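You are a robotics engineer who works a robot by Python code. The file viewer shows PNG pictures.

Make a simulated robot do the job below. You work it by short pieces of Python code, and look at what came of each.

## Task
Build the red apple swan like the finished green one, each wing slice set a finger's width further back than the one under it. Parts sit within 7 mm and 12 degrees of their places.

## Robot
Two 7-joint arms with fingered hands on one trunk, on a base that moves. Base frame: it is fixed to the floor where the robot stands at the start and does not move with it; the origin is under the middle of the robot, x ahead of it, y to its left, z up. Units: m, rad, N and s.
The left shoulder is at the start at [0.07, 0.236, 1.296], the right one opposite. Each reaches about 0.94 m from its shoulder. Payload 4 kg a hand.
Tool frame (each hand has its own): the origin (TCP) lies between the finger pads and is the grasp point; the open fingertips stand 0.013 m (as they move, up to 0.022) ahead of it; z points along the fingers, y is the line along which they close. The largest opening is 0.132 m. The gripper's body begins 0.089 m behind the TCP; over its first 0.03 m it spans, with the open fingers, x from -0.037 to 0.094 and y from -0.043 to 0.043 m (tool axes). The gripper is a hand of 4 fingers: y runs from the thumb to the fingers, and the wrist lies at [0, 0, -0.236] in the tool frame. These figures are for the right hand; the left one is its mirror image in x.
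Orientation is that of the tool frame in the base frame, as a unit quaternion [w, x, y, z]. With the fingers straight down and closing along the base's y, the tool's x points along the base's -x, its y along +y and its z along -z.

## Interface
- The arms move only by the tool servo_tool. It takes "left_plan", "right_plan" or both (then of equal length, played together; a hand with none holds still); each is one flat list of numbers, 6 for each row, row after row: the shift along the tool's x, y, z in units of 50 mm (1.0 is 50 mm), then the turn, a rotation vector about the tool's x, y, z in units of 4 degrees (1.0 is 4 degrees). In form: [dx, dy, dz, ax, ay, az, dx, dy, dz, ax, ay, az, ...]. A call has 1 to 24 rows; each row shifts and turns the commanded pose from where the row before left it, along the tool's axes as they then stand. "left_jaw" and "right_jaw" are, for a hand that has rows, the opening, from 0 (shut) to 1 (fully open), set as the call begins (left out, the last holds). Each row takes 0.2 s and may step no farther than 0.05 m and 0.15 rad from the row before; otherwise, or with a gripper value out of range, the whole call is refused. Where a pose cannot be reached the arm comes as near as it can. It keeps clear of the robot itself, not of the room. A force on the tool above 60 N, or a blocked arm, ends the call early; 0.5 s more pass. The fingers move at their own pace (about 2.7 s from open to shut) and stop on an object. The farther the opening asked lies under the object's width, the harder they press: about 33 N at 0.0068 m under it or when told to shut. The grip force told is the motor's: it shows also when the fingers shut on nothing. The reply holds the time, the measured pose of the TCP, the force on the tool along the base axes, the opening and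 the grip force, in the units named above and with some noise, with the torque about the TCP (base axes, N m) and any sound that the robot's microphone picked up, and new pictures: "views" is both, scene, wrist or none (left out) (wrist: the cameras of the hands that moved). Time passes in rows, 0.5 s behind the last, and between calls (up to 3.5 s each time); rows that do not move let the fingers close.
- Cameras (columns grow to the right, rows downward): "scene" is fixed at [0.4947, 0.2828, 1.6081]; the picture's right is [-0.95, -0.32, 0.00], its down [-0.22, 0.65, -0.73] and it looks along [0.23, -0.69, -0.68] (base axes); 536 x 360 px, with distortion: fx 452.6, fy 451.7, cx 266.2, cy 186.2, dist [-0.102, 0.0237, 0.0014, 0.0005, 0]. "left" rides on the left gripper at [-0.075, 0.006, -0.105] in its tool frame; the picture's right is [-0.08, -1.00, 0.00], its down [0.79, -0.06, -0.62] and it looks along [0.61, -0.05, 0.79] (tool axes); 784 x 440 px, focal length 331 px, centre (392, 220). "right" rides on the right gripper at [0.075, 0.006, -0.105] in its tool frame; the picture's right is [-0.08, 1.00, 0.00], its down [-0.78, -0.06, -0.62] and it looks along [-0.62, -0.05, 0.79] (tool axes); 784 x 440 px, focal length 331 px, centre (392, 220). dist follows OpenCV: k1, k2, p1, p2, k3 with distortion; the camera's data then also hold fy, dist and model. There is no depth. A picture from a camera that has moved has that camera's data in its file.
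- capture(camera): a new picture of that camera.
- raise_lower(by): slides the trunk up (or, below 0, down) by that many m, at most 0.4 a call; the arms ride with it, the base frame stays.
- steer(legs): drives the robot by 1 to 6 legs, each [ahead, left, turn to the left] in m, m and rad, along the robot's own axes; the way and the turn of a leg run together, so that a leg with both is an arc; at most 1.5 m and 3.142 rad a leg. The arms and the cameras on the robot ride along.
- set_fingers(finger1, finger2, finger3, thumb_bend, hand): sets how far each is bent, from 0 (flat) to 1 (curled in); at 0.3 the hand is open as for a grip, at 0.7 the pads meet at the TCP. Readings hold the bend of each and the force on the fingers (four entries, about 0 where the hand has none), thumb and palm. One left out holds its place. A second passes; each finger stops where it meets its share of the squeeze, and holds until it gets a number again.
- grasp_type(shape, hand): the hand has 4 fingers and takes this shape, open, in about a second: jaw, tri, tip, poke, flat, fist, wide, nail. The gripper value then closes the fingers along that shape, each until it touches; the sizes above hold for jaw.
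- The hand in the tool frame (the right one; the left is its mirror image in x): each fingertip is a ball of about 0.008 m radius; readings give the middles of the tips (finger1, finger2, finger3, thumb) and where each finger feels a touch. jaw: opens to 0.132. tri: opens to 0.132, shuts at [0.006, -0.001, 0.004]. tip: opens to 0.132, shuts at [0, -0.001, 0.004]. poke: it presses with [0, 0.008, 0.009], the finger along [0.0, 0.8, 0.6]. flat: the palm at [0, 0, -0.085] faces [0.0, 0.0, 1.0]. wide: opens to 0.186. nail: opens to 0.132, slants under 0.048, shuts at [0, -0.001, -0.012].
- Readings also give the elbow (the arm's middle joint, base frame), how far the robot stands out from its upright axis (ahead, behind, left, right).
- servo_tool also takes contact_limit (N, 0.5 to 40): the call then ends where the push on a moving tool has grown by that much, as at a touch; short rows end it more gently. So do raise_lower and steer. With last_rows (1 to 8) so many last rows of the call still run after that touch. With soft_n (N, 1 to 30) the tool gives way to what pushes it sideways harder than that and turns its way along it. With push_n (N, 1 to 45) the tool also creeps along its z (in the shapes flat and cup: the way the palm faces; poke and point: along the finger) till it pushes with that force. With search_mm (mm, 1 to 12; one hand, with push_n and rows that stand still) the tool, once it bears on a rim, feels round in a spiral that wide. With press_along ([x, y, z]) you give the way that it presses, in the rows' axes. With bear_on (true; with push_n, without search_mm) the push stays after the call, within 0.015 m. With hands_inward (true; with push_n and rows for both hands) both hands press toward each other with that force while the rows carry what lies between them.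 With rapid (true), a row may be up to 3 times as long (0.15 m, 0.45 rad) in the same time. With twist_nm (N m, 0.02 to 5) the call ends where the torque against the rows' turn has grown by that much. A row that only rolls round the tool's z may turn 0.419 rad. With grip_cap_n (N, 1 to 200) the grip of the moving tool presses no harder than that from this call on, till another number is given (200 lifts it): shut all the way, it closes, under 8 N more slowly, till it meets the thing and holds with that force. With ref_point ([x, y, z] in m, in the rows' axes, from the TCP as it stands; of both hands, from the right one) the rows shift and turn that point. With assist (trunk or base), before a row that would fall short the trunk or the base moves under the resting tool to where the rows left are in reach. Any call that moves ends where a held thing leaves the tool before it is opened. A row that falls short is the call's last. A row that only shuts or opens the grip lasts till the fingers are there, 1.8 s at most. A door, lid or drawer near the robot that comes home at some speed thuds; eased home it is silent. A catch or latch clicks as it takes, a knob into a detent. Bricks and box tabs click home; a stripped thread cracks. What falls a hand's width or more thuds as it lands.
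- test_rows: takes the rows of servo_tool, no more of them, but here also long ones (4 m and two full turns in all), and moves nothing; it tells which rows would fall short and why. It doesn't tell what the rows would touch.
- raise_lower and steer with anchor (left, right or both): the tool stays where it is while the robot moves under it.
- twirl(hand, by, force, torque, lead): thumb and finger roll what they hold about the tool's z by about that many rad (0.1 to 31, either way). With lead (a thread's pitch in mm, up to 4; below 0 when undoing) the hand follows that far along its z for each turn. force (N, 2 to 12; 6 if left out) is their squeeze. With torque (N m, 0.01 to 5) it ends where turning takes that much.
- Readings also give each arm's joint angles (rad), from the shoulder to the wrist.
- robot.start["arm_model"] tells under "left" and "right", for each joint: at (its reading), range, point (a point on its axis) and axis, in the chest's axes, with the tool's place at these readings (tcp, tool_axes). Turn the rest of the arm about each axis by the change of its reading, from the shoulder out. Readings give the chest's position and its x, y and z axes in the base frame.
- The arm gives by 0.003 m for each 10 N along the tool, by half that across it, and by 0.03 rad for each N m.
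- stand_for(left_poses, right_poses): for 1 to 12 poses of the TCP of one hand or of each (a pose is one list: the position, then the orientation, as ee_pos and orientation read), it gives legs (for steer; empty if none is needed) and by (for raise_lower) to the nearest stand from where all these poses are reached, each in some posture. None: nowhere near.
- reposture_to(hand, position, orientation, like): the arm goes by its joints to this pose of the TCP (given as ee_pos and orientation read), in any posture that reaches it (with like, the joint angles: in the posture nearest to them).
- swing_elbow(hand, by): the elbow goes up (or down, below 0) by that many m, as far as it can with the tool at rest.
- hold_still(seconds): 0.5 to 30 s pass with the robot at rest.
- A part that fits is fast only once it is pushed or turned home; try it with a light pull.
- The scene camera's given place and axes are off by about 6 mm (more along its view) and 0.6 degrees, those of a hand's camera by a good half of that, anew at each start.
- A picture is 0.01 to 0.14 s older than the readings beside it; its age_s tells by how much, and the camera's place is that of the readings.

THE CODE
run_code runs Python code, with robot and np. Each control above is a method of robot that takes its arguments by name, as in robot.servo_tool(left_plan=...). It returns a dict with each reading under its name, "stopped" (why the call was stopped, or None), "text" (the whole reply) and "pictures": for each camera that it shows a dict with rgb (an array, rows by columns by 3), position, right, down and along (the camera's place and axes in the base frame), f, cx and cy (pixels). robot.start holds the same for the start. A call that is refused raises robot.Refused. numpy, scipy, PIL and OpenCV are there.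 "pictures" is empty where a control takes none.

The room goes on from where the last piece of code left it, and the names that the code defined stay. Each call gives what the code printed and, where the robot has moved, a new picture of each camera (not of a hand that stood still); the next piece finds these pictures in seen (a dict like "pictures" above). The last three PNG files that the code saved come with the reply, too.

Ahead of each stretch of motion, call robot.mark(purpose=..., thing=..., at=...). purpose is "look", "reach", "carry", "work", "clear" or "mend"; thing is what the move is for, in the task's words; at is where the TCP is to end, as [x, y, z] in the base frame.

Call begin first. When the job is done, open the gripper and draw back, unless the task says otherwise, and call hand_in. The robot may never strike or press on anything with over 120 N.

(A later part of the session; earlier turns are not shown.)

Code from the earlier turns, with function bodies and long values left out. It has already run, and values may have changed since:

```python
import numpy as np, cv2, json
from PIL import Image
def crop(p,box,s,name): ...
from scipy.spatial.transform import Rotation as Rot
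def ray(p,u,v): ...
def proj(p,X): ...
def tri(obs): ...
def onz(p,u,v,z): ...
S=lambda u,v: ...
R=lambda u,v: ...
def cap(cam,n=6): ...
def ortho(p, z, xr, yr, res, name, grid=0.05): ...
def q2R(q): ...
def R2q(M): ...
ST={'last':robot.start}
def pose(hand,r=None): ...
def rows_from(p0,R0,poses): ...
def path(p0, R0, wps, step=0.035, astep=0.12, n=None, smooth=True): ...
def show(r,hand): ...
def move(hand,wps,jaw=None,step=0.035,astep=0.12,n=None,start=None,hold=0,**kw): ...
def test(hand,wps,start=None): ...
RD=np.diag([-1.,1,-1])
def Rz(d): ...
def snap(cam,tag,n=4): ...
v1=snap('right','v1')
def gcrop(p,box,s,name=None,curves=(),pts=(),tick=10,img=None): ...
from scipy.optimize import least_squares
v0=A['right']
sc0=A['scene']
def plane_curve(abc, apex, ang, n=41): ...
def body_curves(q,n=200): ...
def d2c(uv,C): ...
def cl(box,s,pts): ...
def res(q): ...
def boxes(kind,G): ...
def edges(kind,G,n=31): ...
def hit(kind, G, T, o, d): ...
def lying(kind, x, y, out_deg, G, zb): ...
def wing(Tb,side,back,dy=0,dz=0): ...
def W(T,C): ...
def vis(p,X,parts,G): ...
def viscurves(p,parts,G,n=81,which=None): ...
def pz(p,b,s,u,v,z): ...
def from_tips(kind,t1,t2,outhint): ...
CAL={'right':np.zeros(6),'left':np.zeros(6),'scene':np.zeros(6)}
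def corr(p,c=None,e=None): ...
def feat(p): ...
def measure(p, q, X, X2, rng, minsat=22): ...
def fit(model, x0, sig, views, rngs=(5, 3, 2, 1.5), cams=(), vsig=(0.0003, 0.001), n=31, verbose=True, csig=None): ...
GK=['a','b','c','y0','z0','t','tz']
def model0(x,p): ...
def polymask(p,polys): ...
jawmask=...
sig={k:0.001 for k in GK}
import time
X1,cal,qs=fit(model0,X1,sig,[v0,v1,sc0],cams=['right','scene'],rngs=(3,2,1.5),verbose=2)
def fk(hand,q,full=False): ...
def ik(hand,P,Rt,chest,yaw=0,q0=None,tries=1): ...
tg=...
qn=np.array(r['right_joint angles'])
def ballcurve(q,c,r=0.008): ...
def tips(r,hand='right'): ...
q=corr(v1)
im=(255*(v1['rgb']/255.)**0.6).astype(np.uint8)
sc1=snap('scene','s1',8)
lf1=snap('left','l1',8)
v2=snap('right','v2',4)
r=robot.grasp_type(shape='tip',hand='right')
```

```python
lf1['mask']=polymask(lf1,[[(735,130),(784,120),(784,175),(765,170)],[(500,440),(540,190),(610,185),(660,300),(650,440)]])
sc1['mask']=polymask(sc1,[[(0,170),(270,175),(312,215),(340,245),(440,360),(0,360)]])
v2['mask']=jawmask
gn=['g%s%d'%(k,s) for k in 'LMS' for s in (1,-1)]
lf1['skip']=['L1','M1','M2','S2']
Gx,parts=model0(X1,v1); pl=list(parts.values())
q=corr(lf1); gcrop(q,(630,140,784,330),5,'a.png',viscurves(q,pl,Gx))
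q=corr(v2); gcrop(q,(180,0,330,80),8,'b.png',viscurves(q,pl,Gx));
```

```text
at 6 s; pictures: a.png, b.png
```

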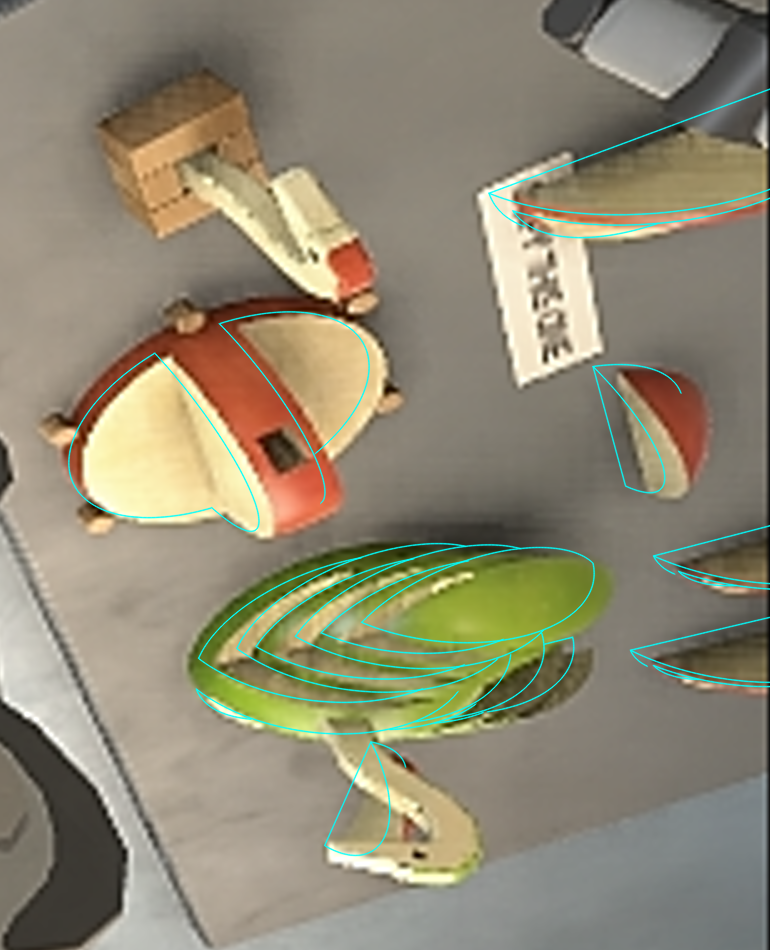

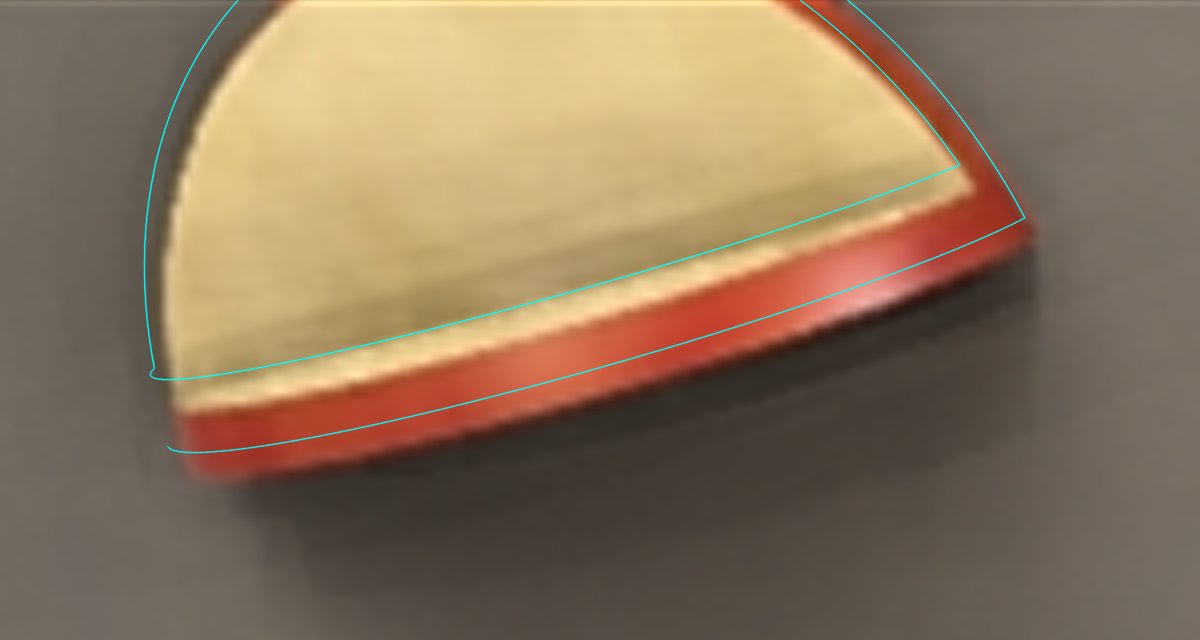

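```python
print(tri([(corr(sc0),215+455/7,150+805/7),(corr(lf1),630+345/5,140+275/5)]))
print(tri([(corr(sc0),215+455/7,150+945/7),(corr(lf1),630+185/5,140+170/5)]))
BALL=np.array([0.0003,-0.001,0.0045])
def slice_T(name,x=None):
    x=x or X1; return lying(name[0],x[name+'x'],x[name+'y'],x[name+'a'],{k:x[k] for k in GK},x['zb'])
def grasp_pose(T,side,u,y,z,flip=False,roll=0):
    # pinch middle at u behind the centre; roll (deg) about the slice's x, + raises the outer ball
    Rs,ps=T; c=Rs@np.array([-side*u,y,z])+ps
    Rt=Rs@Rot.from_euler('x',roll,degrees=True).as_matrix()@Rz(0 if (side>0)!=flip else 180)@RD
    return c-Rt@BALL,Rt
gp,gR=grasp_pose(slice_T('L1'),-1,0.0235,0.0115,0.028); print(gp,np.degrees(np.arctan2(-gR[1,0],-gR[0,0])))
test('right',[(gp+[0,0,0.05],gR),(gp,gR)])
robot.mark(purpose='reach',thing='large red wing slice',at=gp.tolist())
r=move('right',[(gp+[0,0,0.05],gR)],jaw=0.2,astep=0.13)
print(r['right_fingertips'],r['right_bend'])
v3=snap('right','v3'); lf2=snap('left','l2',8)
q=corr(v3); gcrop(q,(200,60,600,400),3.5,'a.png',viscurves(q,pl,Gx)+[ballcurve(q,c) for c in tips(r)]);
```

```text
(array([ 0.6401, -0.2255,  0.9004]), [0.0007, 0.0007])
(array([ 0.6361, -0.2132,  0.8528]), [0.0017, 0.0017])
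[ 0.7435 -0.2359  0.8555] -56.52075114499125
every row is in reach
right fingertips at the last pose, as now bent (base frame): [[0.815, -0.161, 0.867], [0.806, -0.194, 0.852], [0.84, -0.199, 0.867], [0.681, -0.277, 0.853]]
t 9.1 stop None pos [ 0.7443 -0.2356  0.9068] q [ 0.003  0.473  0.881 -0.001] F [-0.8, 0.5, 0.3] w 0.0266 gf 0.1 ff [0.1, 0.0, 0.1, 0.0, 0.1, 0.0]
  err [0.0008 0.0003 0.0013] [-0.2637 -0.2486  0.0589]
[[0.0226, 0.1032, -0.0109], [0.0001, 0.0207, 0.0051], [-0.0232, 0.1026, -0.0123], [-0.0004, -0.023, 0.0032]] [0.0, 0.62, 0.0, 0.61]
at 9 s; pictures: scene, right, a.png
```

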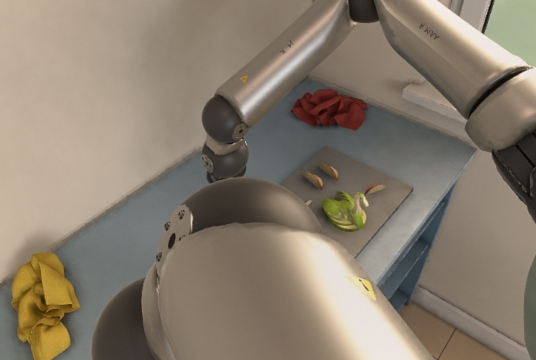

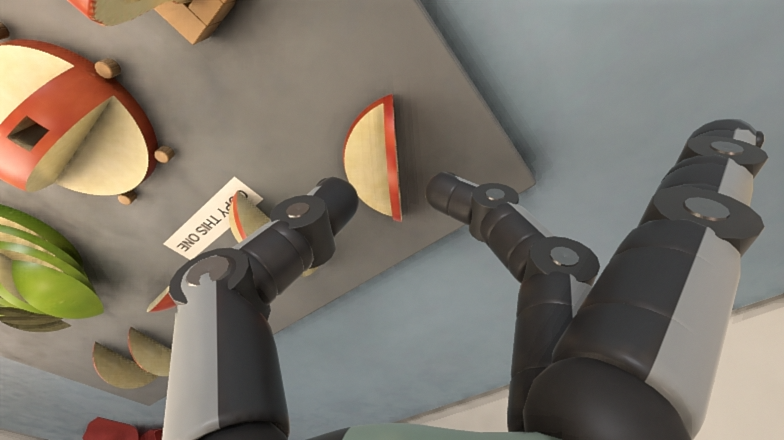

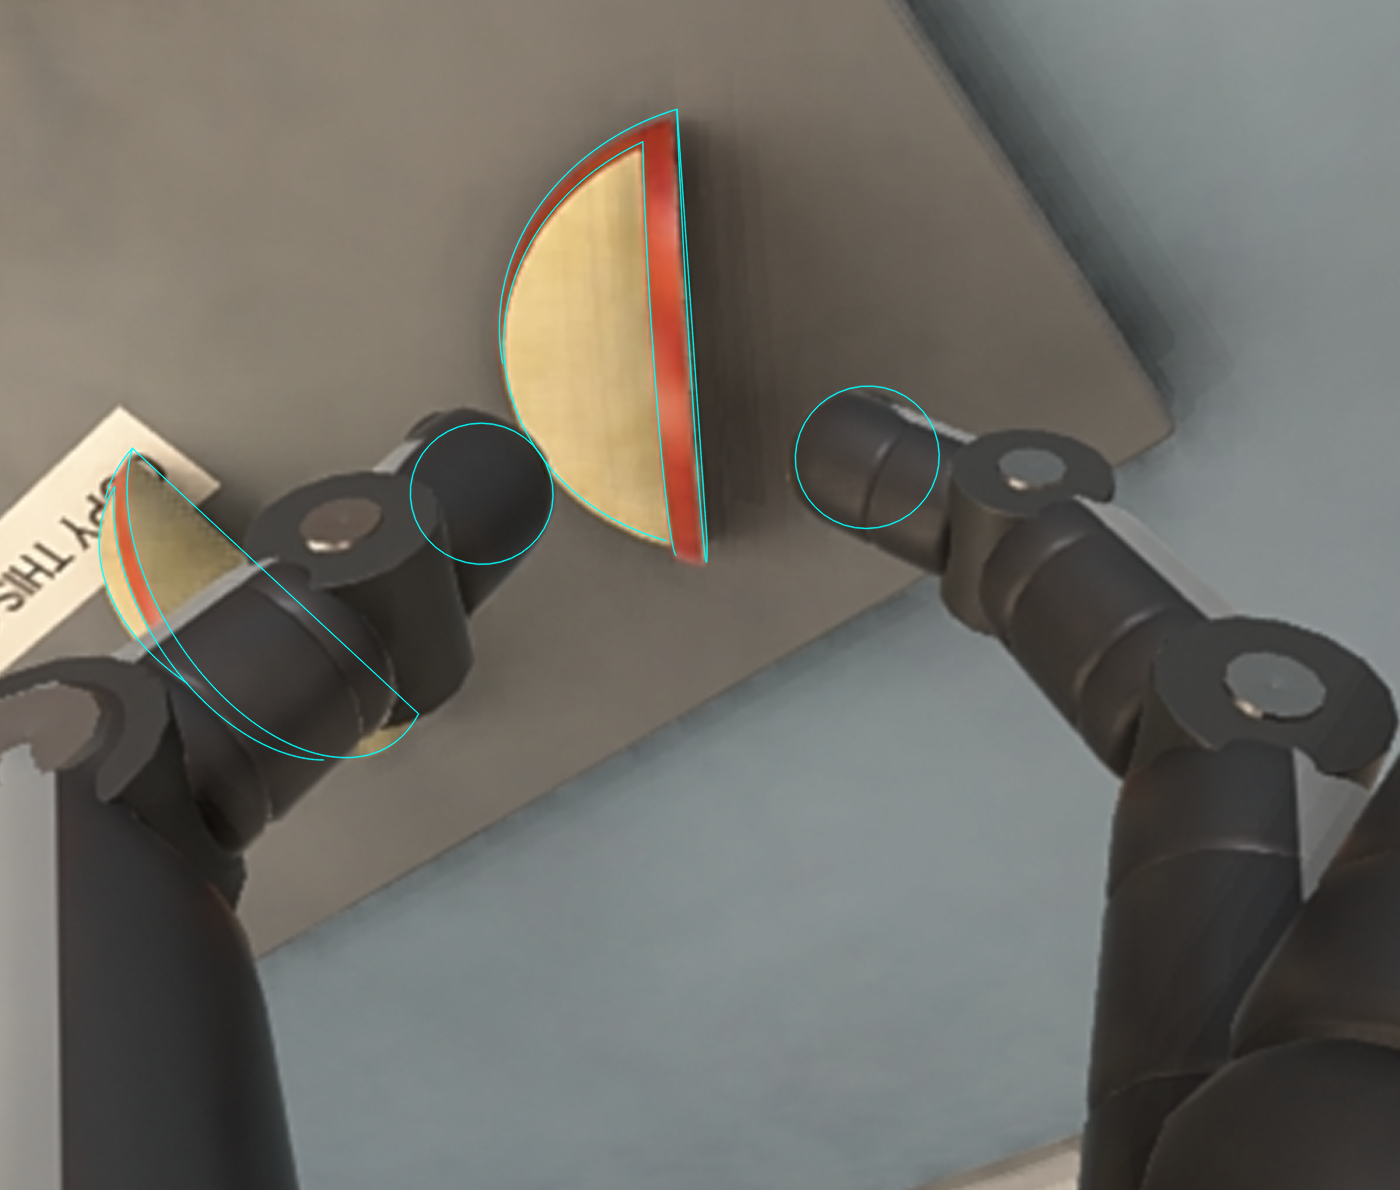

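```python
def totool(p,u,v,xplane,hand='right'):
    q=corr(p); o,d=ray(q,u,v); P,Rm=pose(hand,p['r']); o=Rm.T@(o-P); d=Rm.T@d
    return o+d*(xplane-o[0])/d[0]
for nme,(u,v),xp in [('f DIP',(1033,468),0.0105),('f PIP',(1275,683),0.0115),('t DIP',(340,520),0.0115),('t PIP',(40,715),0.0125)]:
    print(nme,totool(v3,200+u/3.5,60+v/3.5,xp))
def darkmask(p,thr=95):
    g=p['rgb'].astype(int); m=(g.max(2)<thr)&(g.max(2)-g.min(2)<22)
    return cv2.dilate(cv2.morphologyEx(m.astype(np.uint8),cv2.MORPH_OPEN,np.ones((5,5),np.uint8)),np.ones((5,5),np.uint8))>0
v3['mask']=polymask(v3,[[(160,440),(165,260),(215,240),(240,240),(270,200),(315,178),(345,172),(360,190),(355,225),(275,305),(290,440)],[(422,175),(450,168),(520,185),(600,245),(700,115),(770,120),(770,240),(700,440),(505,440),(510,280),(425,210)]])
v3['skip']=['M1','M2','S1','S2']
lf2['mask']=polymask(lf2,[[(500,440),(540,190),(610,185),(660,300),(650,440)]]); lf2['skip']=['L1','M1','M2','S2']
CAL['left']=np.zeros(6)
q=corr(lf2); gcrop(q,(630,100,784,330),4,'a.png',viscurves(q,pl,Gx))
t=time.time()
X2,cal,qs=fit(model0,X1,sig,[v0,v1,v3,sc0,lf2],cams=['right','scene','left'],rngs=(4,2.5,1.5),verbose=2,n=25); print(time.time()-t)
Gx,parts=model0(X2,v1); pl=list(parts.values())
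gcrop(qs[2],(0,20,420,340),3.5,'b.png',viscurves(qs[2],pl,Gx))
gcrop(qs[4],(630,100,784,330),4,'c.png',viscurves(qs[4],pl,Gx));
```

```text
f DIP [ 0.0105  0.0336 -0.014 ]
f PIP [ 0.0115  0.0435 -0.0444]
t DIP [ 0.0115 -0.0317 -0.0171]
t PIP [ 0.0125 -0.0492 -0.0421]
a=0.0430(0.0001), b=0.0434(0.0001), c=0.0434(0.0003), y0=0.0090(0.0000), z0=0.0091(0.0002), t=0.0053(0.0000), tz=0.0049(0.0001), zb=0.8332(0.0024), step=0.0121(0.0001), Bx=0.5870(0.0009), By=-0.3233(0.0008), Ba=68.4869(0.1941), Gx=0.5452(0.0008), Gy=-0.4546(0.0008), Ga=144.9001(0.1698), L1x=0.7582(0.0009), L1y=-0.2559(0.0008), L1a=-146.9279(0.2193), L2x=0.7133(0.0008), L2y=-0.3435(0.0007), L2a=-119.6932(0.3568), M1x=0.6559(0.0007), M1y=-0.5473(0.0006), M1a=-124.5796(0.3648), M2x=0.6263(0.0008), M2y=-0.5928(0.0007), M2a=-125.9978(0.6312), S1x=0.6478(0.0008), S1y=-0.4508(0.0011), S1a=-19.3603(1.4337), S2x=0.4954(0.0011), S2y=-0.5640(0.0011), S2a=-43.9018(1.4516)
right [ 0.0004  0.0016 -0.0011 -0.0028 -0.0012  0.0022] [0.0011 0.0017 0.002  0.0013 0.0016 0.002 ]
scene [-0.0021 -0.003  -0.0044 -0.0076  0.0021  0.0086] [0.0034 0.0039 0.0033 0.0037 0.0033 0.0035]
left [-0.0081 -0.003   0.0024 -0.0083  0.008  -0.005 ] [0.002  0.0022 0.0026 0.0032 0.0031 0.0033]
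[('start', 'right', 'B', 84, 0.17), ('start', 'right', 'G', 49, 0.19), ('start', 'right', 'gL1', 53, 0.11), ('start', 'right', 'gM1', 56, 0.19), ('start', 'right', 'gS1', 39, 0.17), ('start', 'right', 'gL-1', 21, 0.69), ('start', 'right', 'gM-1', 21, 0.68), ('start', 'right', 'gS-1', 15, 0.38), ('start', 'right', 'L1', 84, 0.13), ('start', 'right', 'L2', 86, 0.1), ('start', 'right', 'M1', 82, 0.13), ('start', 'right', 'M2', 79, 0.17), ('start', 'right', 'S1', 20, 0.07), ('start', 'right', 'S2', 23, 0.08), ('v1', 'right', 'B', 83, 0.19), ('v1', 'right', 'G', 43, 0.18), ('v1', 'right', 'gL1', 58, 0.25), ('v1', 'right', 'gM1', 56, 0.2), ('v1', 'right', 'gS1', 38, 0.17), ('v1', 'right', 'gL-1', 37, 0.18), ('v1', 'right', 'gM-1', 40, 0.15), ('v1', 'right', 'gS-1', 25, 0.17), ('v1', 'right', 'L1', 68, 0.16), ('v1', 'right', 'L2', 81, 0.18), ('v1', 'right', 'M1', 72, 0.17), ('v1', 'right', 'S1', 18, 0.11), ('v1', 'right', 'S2', 19, 0.07), ('v3', 'right', 'B', 55, 0.25), ('v3', 'right', 'G', 5, 0.17), ('v3', 'right', 'gL-1', 23, 0.24), ('v3', 'right', 'gM-1', 41, 0.19), ('v3', 'right', 'gS-1', 46, 0.11), ('v3', 'right', 'L1', 93, 0.23), ('v3', 'right', 'L2', 24, 0.17), ('start', 'scene', 'B', 44, 0.12), ('start', 'scene', 'L1', 97, 0.24), ('start', 'scene', 'L2', 55, 0.25), ('start', 'scene', 'M1', 41, 0.24), ('start', 'scene', 'M2', 35, 0.22), ('start', 'scene', 'S1', 4, 0.05), ('l2', 'left', 'B', 61, 0.47), ('l2', 'left', 'G', 29, 0.76), ('l2', 'left', 'gL1', 6, 0.69), ('l2', 'left', 'gM1', 8, 0.76), ('l2', 'left', 'gS1', 6, 0.54), ('l2', 'left', 'gL-1', 45, 0.64), ('l2', 'left', 'gM-1', 50, 0.72), ('l2', 'left', 'gS-1', 19, 0.81), ('l2', 'left', 'L2', 34, 0.38), ('l2', 'left', 'S1', 6, 0.45)]
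51.69852662086487
at 9 s; pictures: a.png, b.png, c.png
```

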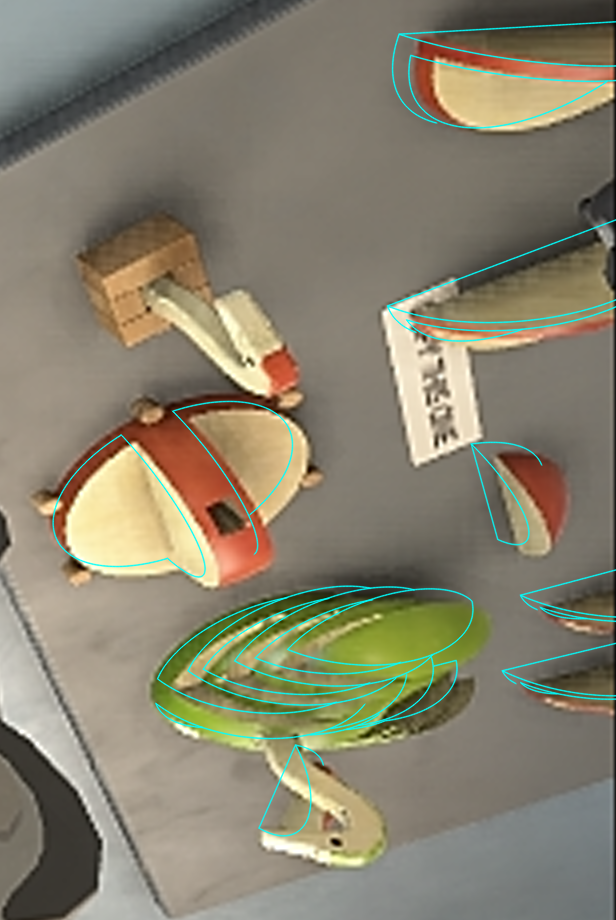

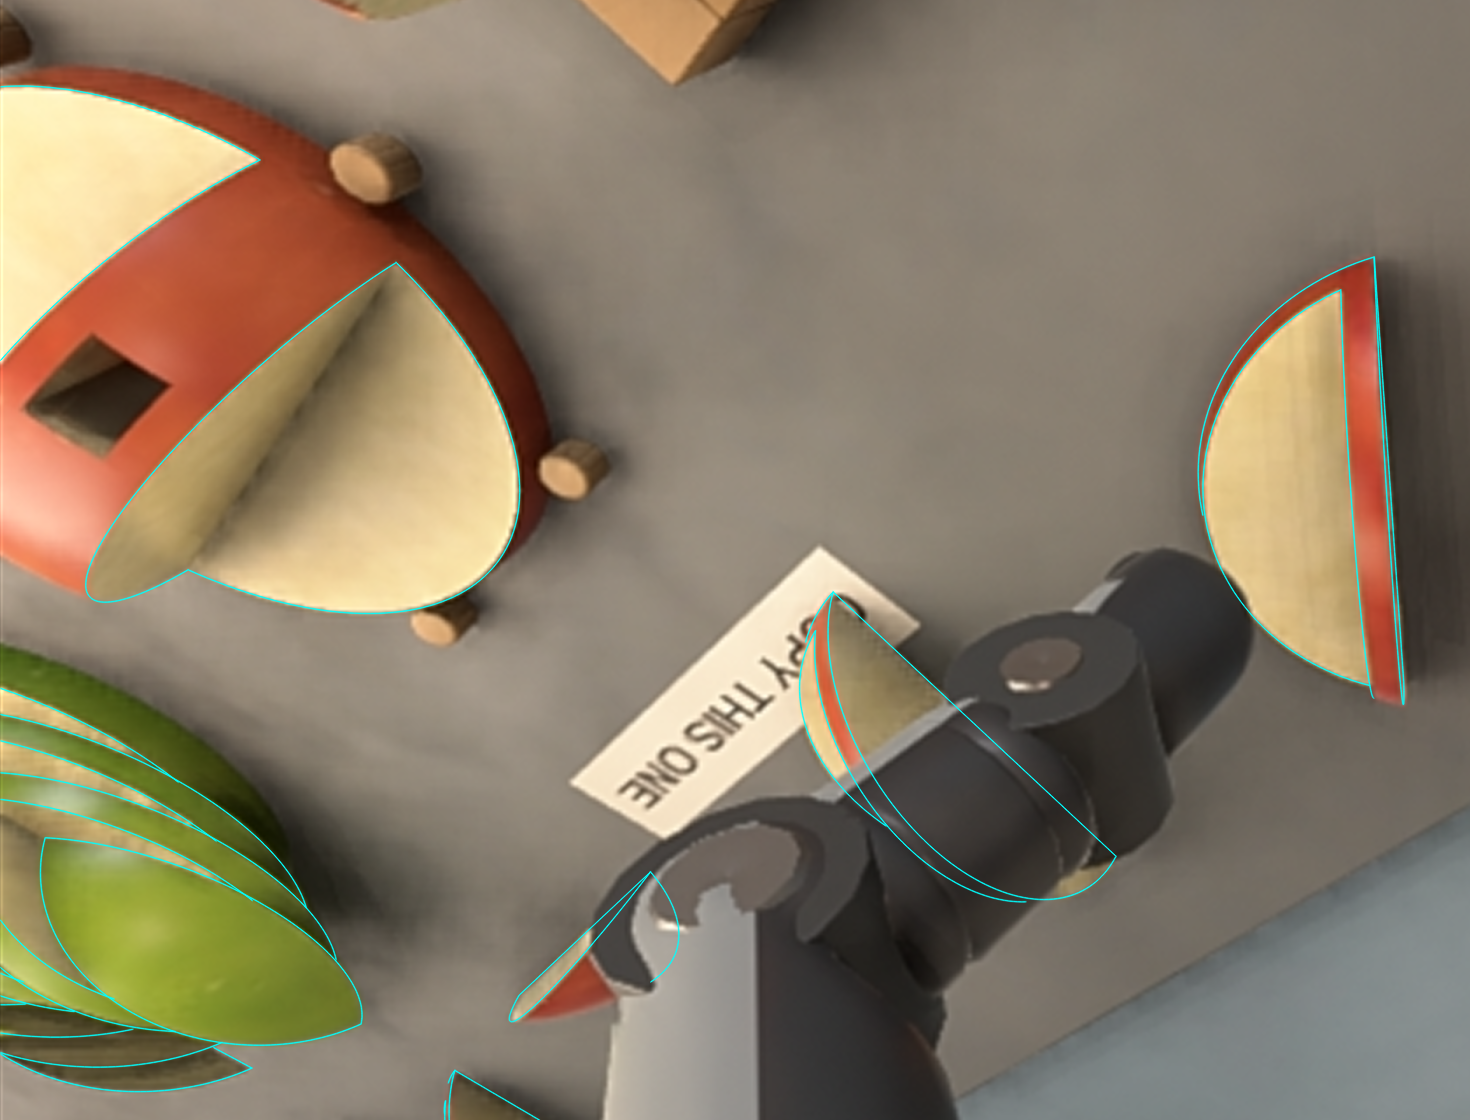

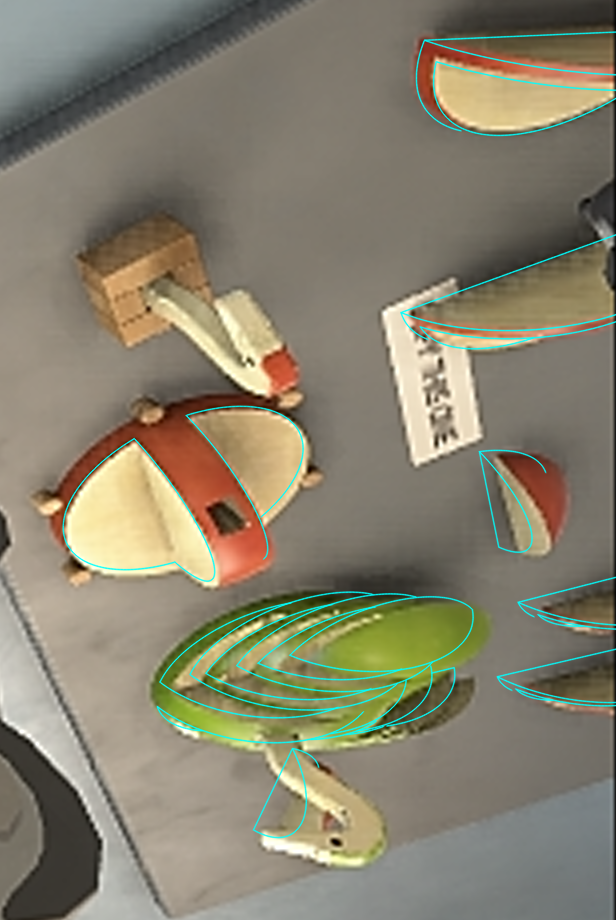

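```python
im=(255*(v3['rgb']/255.)**0.55).astype(np.uint8)
q=corr(v3,cal['right'])
gcrop(q,(300,160,480,240),8,'a.png',[ballcurve(q,c) for c in tips(v3['r'])],img=im)
gcrop(q,(670,105,780,190),8,'b.png',[ballcurve(q,c) for c in tips(v3['r'])],img=im)
im=(255*(v2['rgb']/255.)**0.55).astype(np.uint8)
q=corr(v2,cal['right'])
a=gcrop(q,(530,95,650,260),6,None,[ballcurve(q,c) for c in tips(v2['r'])],img=im)
b=gcrop(q,(160,95,260,260),6,None,[ballcurve(q,c) for c in tips(v2['r'])],img=im)
Image.fromarray(np.hstack([b,a])).save('c.png')
```

```text
at 9 s; pictures: a.png, b.png, c.png
```

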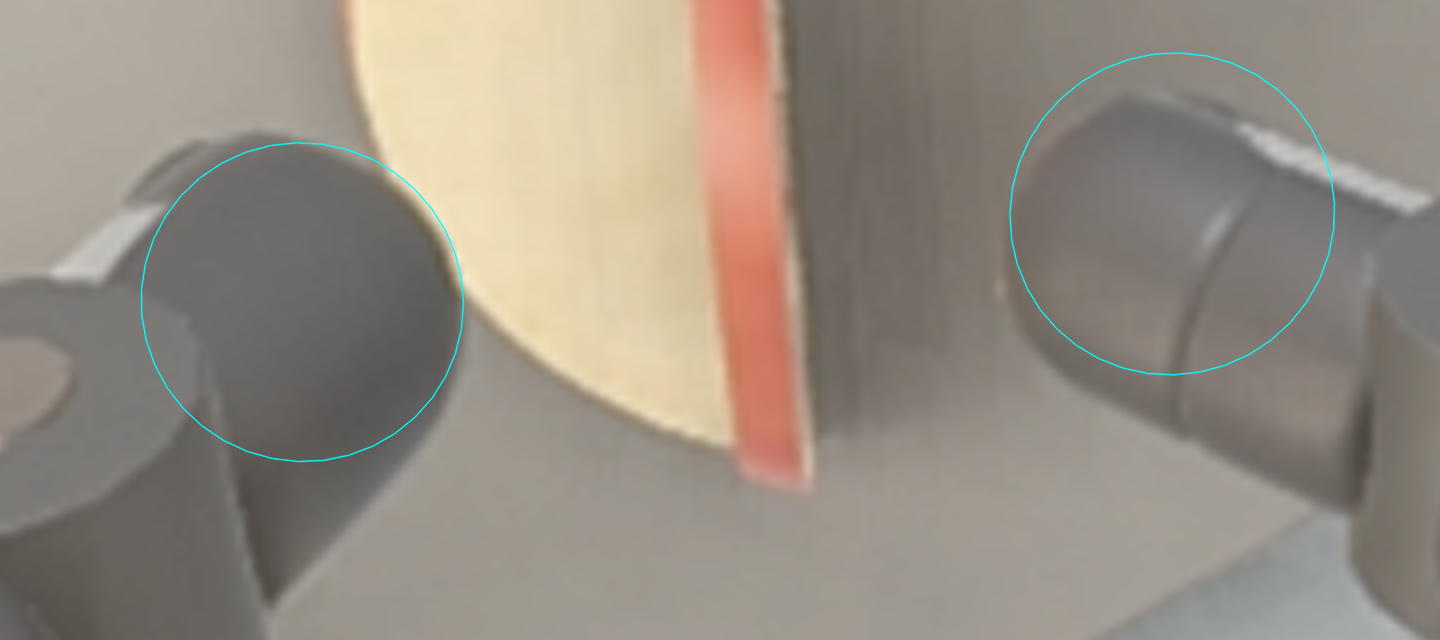

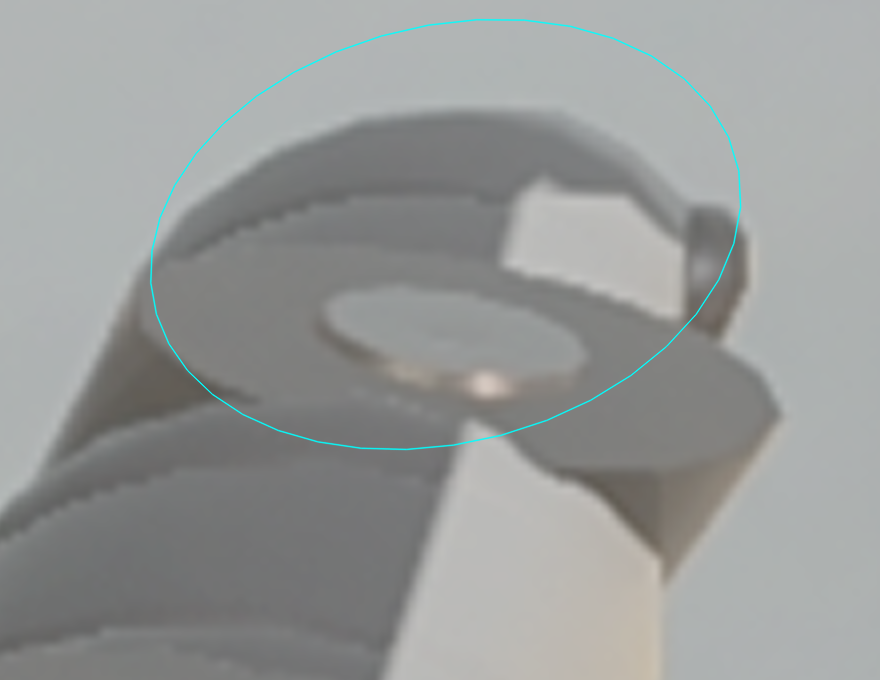

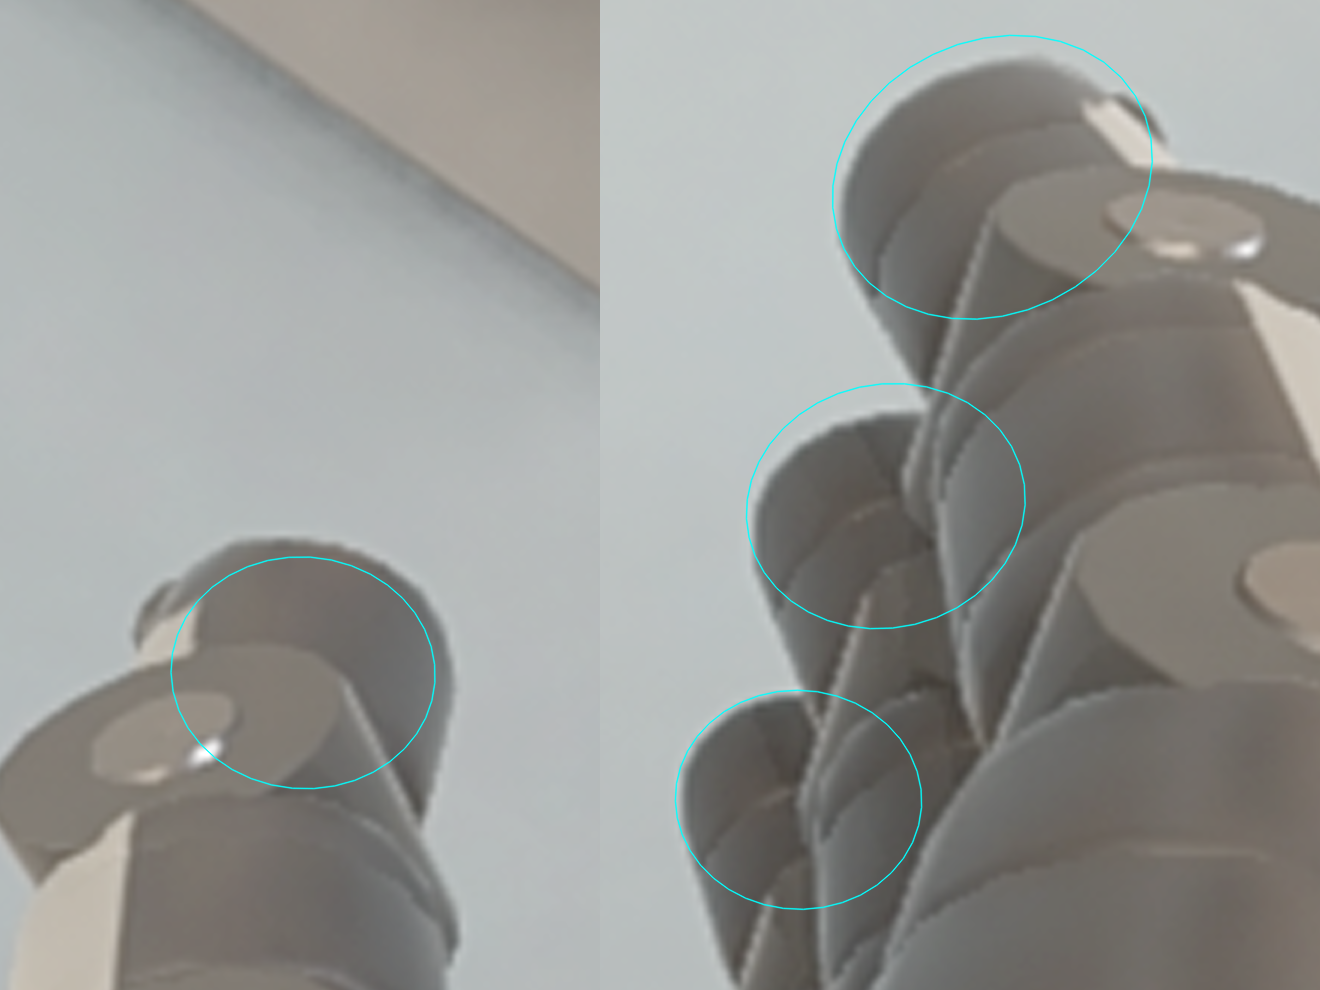

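```python
import inspect
def ball_res(c,rf,rt,offs=None):
    out=[]
    for j,(p,ctr,isth,pts) in enumerate(BOBS):
        q=corr(p,c); P,Rm=pose('right',p['r']); C=P+Rm@(np.array(ctr)+(offs[j] if offs is not None else 0))
        for u in pts:
            o,d=ray(q,*u); w=C-o; out.append(np.linalg.norm(w-d*(w@d))-(rt if isth else rf))
    return np.array(out)
BOBS=[(v1,[0,-0.0756,0.0038],1,cl((160,95),6,[(240,542),(290,538),(350,553),(410,585),(440,625),(455,680)])),
(v1,[0.023,0.074,0.005],0,cl((430,95),6,[(843,215),(855,160),(895,110),(960,72),(1030,57)])),
(v1,[0,0.074,0.005],0,cl((430,95),6,[(755,525),(770,475),(810,438),(870,415)])),
(v1,[-0.023,0.074,0.005],0,cl((430,95),6,[(682,800),(692,750),(730,712),(780,697)])),
(v3,[0,-0.023,0.0035],1,cl((300,160),8,[(260,132),(330,147),(400,190),(445,245),(465,310),(455,380)])),
(v3,[0,0.0207,0.005],0,cl((300,160),8,[(1130,92),(1060,135),(1015,195),(1003,260),(1020,330),(1060,380)])),
(v3,[0.023,0.1029,-0.0116],0,cl((670,105),8,[(200,200),(280,150),(370,118),(470,108),(560,115)]))]
def f(z):
    offs=z[8:].reshape(-1,3)*4e-4*[0.1,1,1]
    return np.r_[ball_res(z[:6],z[6],z[7],offs)/2.5e-4,z[:3]/0.003,(z[3:6]-[-0.003,-0.001,0.001])/0.003,(z[6]-0.008)/3e-4,(z[7]-0.0095)/6e-4,z[8:]]
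s=least_squares(f,np.r_[np.zeros(6),0.008,0.0095,np.zeros(21)],x_scale=[1e-3]*8+[1]*21); print(s.x[:8],np.sqrt(np.diag(np.linalg.inv(s.jac.T@s.jac)))[:8],s.fun.round(1))
for p in (v0,v1,v3):
    P,Rm=pose('right',p['r']); print(Rm.T@(p['position']-P),Rm.T@p['along'])
```

```text
[ 0.0009 -0.0003 -0.001  -0.0093  0.0018 -0.0049  0.0079  0.0097] [0.0005 0.0004 0.0004 0.0028 0.0028 0.002  0.0002 0.0002] [ 1.8  1.  -0.5  0.4  0.2  0.3 -1.2  0.   0.6  1.3  2.8 -1.5  0.5  0.9
  1.6 -1.4  0.4  1.1  0.7 -0.7 -1.4 -1.2 -0.1  0.5  0.   0.3 -1.2 -0.6
 -0.2  0.5  1.1  1.3 -0.4 -1.6 -2.8 -2.7  0.3 -0.1 -0.3 -2.1  0.9 -2.
 -0.4  0.3  0.4  0.2  2.1  0.7  1.3  2.1  0.4  0.7  1.8  0.2  0.7  1.6
 -0.4 -1.8 -2.7 -0.3  0.5 -1.8 -1.  -1.6 -3.1]
[ 0.0777  0.0066 -0.1044] [-0.6141 -0.0478  0.7878]
[ 0.0756  0.0055 -0.1058] [-0.6127 -0.0481  0.7889]
[ 0.0737  0.0044 -0.1055] [-0.614  -0.048   0.7879]
at 9 s; pictures: none, as the robot has not moved
```

```python
c=robot.capture(camera='right'); print(c['text'],c['taken']); print({k:v for k,v in c['pictures']['right'].items() if k!='rgb'})
print(v3['position'],v3['spread'],v1['spread'],v2['spread'],lf1['spread'],lf2['spread'])
print({k:v for k,v in seen['right'].items() if k!='rgb'})
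r=robot.hold_still(seconds=0.5); ST['last']=r; show(r,'right'); print(r['right_fingertips'],r['chest position'],r['robot x, y, heading'])
c=robot.capture(camera='right'); p=c['pictures']['right']; P,Rm=pose('right',r); print(p['position'],Rm.T@(p['position']-P))
```

```text
taken 
{'position': array([ 0.7068, -0.1712,  1.0118]), 'right': array([0.874 , 0.4859, 0.0014]), 'down': array([ 0.3802, -0.6857,  0.6207]), 'along': array([ 0.3026, -0.5419, -0.7841]), 'f': 331.4, 'cx': 392.0, 'cy': 220.0, 'age_s': 0.023}
[ 0.7068 -0.1712  1.0118] [0. 0. 0.] [0. 0. 0.] [0. 0. 0.] [0. 0. 0.] [0. 0. 0.]
{'position': array([ 0.7068, -0.1712,  1.0118]), 'right': array([0.874 , 0.4859, 0.0014]), 'down': array([ 0.3802, -0.6857,  0.6207]), 'along': array([ 0.3026, -0.5419, -0.7841]), 'f': 331.4, 'cx': 392.0, 'cy': 220.0, 'age_s': 0.023}
t 9.6 stop None pos [ 0.7446 -0.2352  0.9065] q [0.003 0.473 0.881 0.   ] F [0.5, -0.4, 0.5] w 0.0265 gf 0.1 ff [0.1, 0.0, 0.0, 0.0, 0.0, 0.0]
[[0.0226, 0.1032, -0.0109], [0.0001, 0.0207, 0.0051], [-0.0232, 0.1026, -0.0123], [-0.0004, -0.023, 0.0032]] [0.1409, 0.0006, 1.2965] [0.1372, 0.002, 0.448]
[ 0.7071 -0.1708  1.0115] [ 0.0738  0.0046 -0.1054]
at 10 s; pictures: scene
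```

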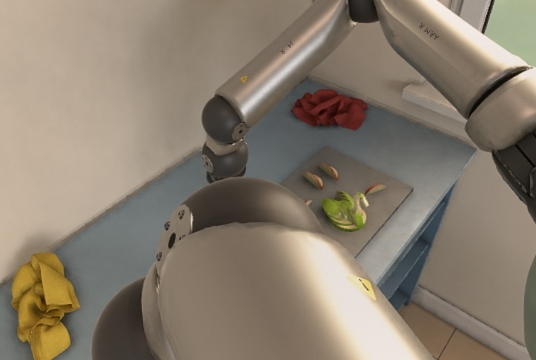

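```python
Ms=[]
for p in (v0,v1,v2,v3):
    P,Rm=pose('right',p['r']); Ms.append(Rm.T@np.stack([p['right'],p['down'],p['along']],1))
CM=Rot.from_matrix(Ms).mean().as_matrix(); print(CM.T)
CP=np.array([0.075,0.006,-0.105])
def campose(p):
    M=np.stack([p['right'],p['down'],p['along']],1); U,_,Vt=np.linalg.svd(M); Rm=U@Vt@CM.T
    return np.array(p['position'])-Rm@CP,Rm
def ball_res(c,rf,rt,offs=None):
    out=[]
    for j,(p,ctr,isth,pts) in enumerate(BOBS):
        q=corr(p,c); P,Rm=campose(p); C=P+Rm@(np.array(ctr)+(offs[j] if offs is not None else 0))
        for u in pts:
            o,d=ray(q,*u); w=C-o; out.append(np.linalg.norm(w-d*(w@d))-(rt if isth else rf))
    return np.array(out)
def f(z):
    offs=z[8:].reshape(-1,3)*4e-4*[0.1,1,1]
    return np.r_[ball_res(z[:6],z[6],z[7],offs)/2.5e-4,z[:3]/0.003,(z[3:6]-[-0.003,-0.001,0.001])/0.004,(z[6]-0.008)/3e-4,(z[7]-0.0095)/6e-4,z[8:]]
s=least_squares(f,np.r_[np.zeros(6),0.008,0.0095,np.zeros(21)],x_scale=[1e-3]*8+[1]*21); print(s.x[:8],np.sqrt(np.diag(np.linalg.inv(s.jac.T@s.jac)))[:8],s.fun.round(1))
cb=s.x[:6].copy(); covb=np.linalg.inv(s.jac.T@s.jac)[:6,:6]
CAL['right']=cb.copy(); CAL['scene']=cal['scene']
X2,cal,qs=fit(model0,X2,sig,[v0,v1,v3,sc0],cams=['scene'],rngs=(2.5,1.5),verbose=1,n=25,vsig=(1e-3,2e-3))
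for p,q in zip([v0,v1,v3],qs):
    q0=corr(p); print(q['position']-q0['position'],np.degrees(np.cross(q0['along'],q['along'])),np.degrees(np.cross(q0['right'],q['right'])),'ee-cam',pose('right',p['r'])[0]-campose(p)[0])
```

```text
[[-0.0778  0.997  -0.0002]
 [-0.7855 -0.0614 -0.6158]
 [-0.614  -0.0478  0.7879]]
[-0.0002  0.0007 -0.0016 -0.006   0.0013 -0.0041  0.0079  0.0097] [0.0006 0.0005 0.0004 0.0037 0.0036 0.0022 0.0002 0.0002] [ 0.7  0.  -1.2  0.   0.2  0.6  0.   0.4 -0.1 -0.3  0.6 -0.3  0.7  0.1
 -0.1 -0.3  0.7  0.4 -0.6  0.7 -0.3 -0.6  0.   0.3 -0.5  1.6 -0.4 -0.5
 -0.6 -0.2  0.3  0.1 -0.6 -0.6 -0.7  0.2 -0.1  0.2 -0.5 -0.8  0.6 -1.3
 -0.4  0.3 -0.   0.2 -0.2  0.1 -0.2  0.3  0.  -0.5  0.5 -0.  -0.7  0.3
  0.  -1.1  0.   0.1  1.8  0.6 -0.2  0.5 -1.4]
a=0.0431(0.0001), b=0.0434(0.0001), c=0.0434(0.0003), y0=0.0090(0.0001), z0=0.0091(0.0002), t=0.0053(0.0000), tz=0.0050(0.0001), zb=0.8330(0.0010), step=0.0121(0.0001), Bx=0.5867(0.0007), By=-0.3232(0.0006), Ba=68.8365(0.1643), Gx=0.5458(0.0007), Gy=-0.4551(0.0007), Ga=145.2308(0.1234), L1x=0.7579(0.0009), L1y=-0.2546(0.0007), L1a=-146.4774(0.1749), L2x=0.7134(0.0009), L2y=-0.3426(0.0007), L2a=-119.1262(0.3423), M1x=0.6574(0.0009), M1y=-0.5472(0.0009), M1a=-124.2547(0.3432), M2x=0.6279(0.0009), M2y=-0.5929(0.0010), M2a=-125.6675(0.6186), S1x=0.6486(0.0009), S1y=-0.4504(0.0012), S1a=-18.9025(1.4360), S2x=0.4965(0.0010), S2y=-0.5646(0.0011), S2a=-43.5549(1.4329)
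scene [ 0.0012 -0.0026 -0.0064 -0.0075 -0.002   0.0038] [0.0032 0.0038 0.0029 0.004  0.0035 0.0034]
[ 0.0001 -0.0001 -0.0003] [-0.0213 -0.0201 -0.0157] [ 0.024  -0.0018 -0.0711] ee-cam [ 0.0027 -0.0006  0.0006]
[ 0.0001 -0.0006 -0.0006] [-0.0221  0.032  -0.0192] [-0.0034  0.0003 -0.0459] ee-cam [ 0.0008  0.0006 -0.0007]
[-0.0003  0.0006  0.0008] [ 0.1745 -0.0562  0.1077] [ 0.0883 -0.1574  0.05  ] ee-cam [ 0.0006  0.0019 -0.0005]
at 10 s; pictures: none, as the robot has not moved
```

```python
CAL.update(cal); X1=X2; G={k:X1[k] for k in GK}
BALL=np.array([0,-0.0003,0.0045])
def cur(): return campose(robot.capture(camera='right')['pictures']['right'])
def mv(wps,jaw=None,step=0.035,astep=0.12,n=None,hold=0,**kw):
    p0,R0=cur(); ps=path(p0,R0,wps,step,astep,n); ps+=[ps[-1]]*hold
    assert len(ps)<=24,len(ps)
    a={'right_plan':rows_from(p0,R0,ps)}
    if jaw is not None:a['right_jaw']=float(jaw)
    r=robot.servo_tool(**a,**kw); ST['last']=r; show(r,'right')
    p,Rm=cur(); print('  rows',len(ps),'err mm',(p-ps[-1][0])*1000,'deg',np.degrees(Rot.from_matrix(Rm@ps[-1][1].T).as_rotvec()))
    if 'sound' in r['text'] or 'heard' in r['text']: print(r['text'])
    return r
def grip(jaw,n=1,**kw):
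    r=robot.servo_tool(right_plan=[0.]*6*n,right_jaw=float(jaw),**kw); ST['last']=r; show(r,'right'); print('  tips',r['right_fingertips'][1],r['right_fingertips'][3],r['right_bend'])
    if 'sound' in r['text'] or 'heard' in r['text']: print(r['text'])
    return r
def tipsw(p):
    P,Rm=campose(p); return np.array(p['r']['right_fingertips'])@Rm.T+P
def balls(q,p):
    t=tipsw(p); return [(ballcurve(q,t[1],0.008),(255,0,255)),(ballcurve(q,t[3],0.0097),(255,0,255))]
# slice pose as seen from the last close view
def one_fit(view,kind,T,others=(),free='xyzabc',sigp=0.003,siga=3,rngs=(4,2.5,1.5),verbose=True,n=41):
    views=view if isinstance(view,list) else [view]
    k={'B':0,'L':0,'M':1,'S':2}[kind]; piv=np.array([0,0,0.]) if kind=='B' else np.array([0,G['y0']+k*G['t']+0.007,G['z0']+k*G['tz']+0.007])
    def mk(x):
        Rn=T[0]@Rot.from_rotvec(np.radians([x['a'],x['b'],x['c']])).as_matrix()
        return Rn,T[1]+T[0]@(piv+np.array([x['x'],x['y'],x['z']]))-Rn@piv
    def model(x,p):
        d={'it':(kind,mk(x))}
        for i,o in enumerate(others): d['_%d'%i]=o
        return G,d
    x,_,_=fit(model,{k:0. for k in 'xyzabc'},{k:(sigp if k in 'xyz' else siga) for k in free},views,rngs=rngs,vsig=None,verbose=2 if verbose else 0,n=n)
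    return mk(x)
TL1=one_fit(v3,'L',slice_T('L1'),free='xyzc',sigp=0.001)
gp,gR=grasp_pose(TL1,-1,0.0244,0.0116,0.0272,roll=-2.5); print(gp)
robot.mark(purpose='reach',thing='large red wing slice',at=gp.tolist())
r=mv([(gp,gR)],jaw=0.13,step=0.018)
v4=snap('right','v4')
q=corr(v4); gcrop(q,(280,100,500,330),5,'a.png',viscurves(q,[('L',TL1)],G)+balls(q,v4));
```

```text
x=-0.0008(0.0002), y=0.0007(0.0001), z=-0.0003(0.0004), c=0.0057(0.1299)
[('v3', 'right', 'it', 158, 0.25)]
[ 0.7422 -0.2367  0.8554]
t 11.0 stop None pos [ 0.7432 -0.2346  0.8555] q [0.008 0.472 0.881 0.018] F [-0.2, 0.2, 0.5] w 0.0158 gf 0.1 ff [0.0, 0.0, 0.0, 0.1, 0.1, 0.0]
  rows 5 err mm [0.4174 0.4424 0.8822] deg [-0.1312  0.1224  0.0875]
at 11 s; pictures: scene, right, a.png
```

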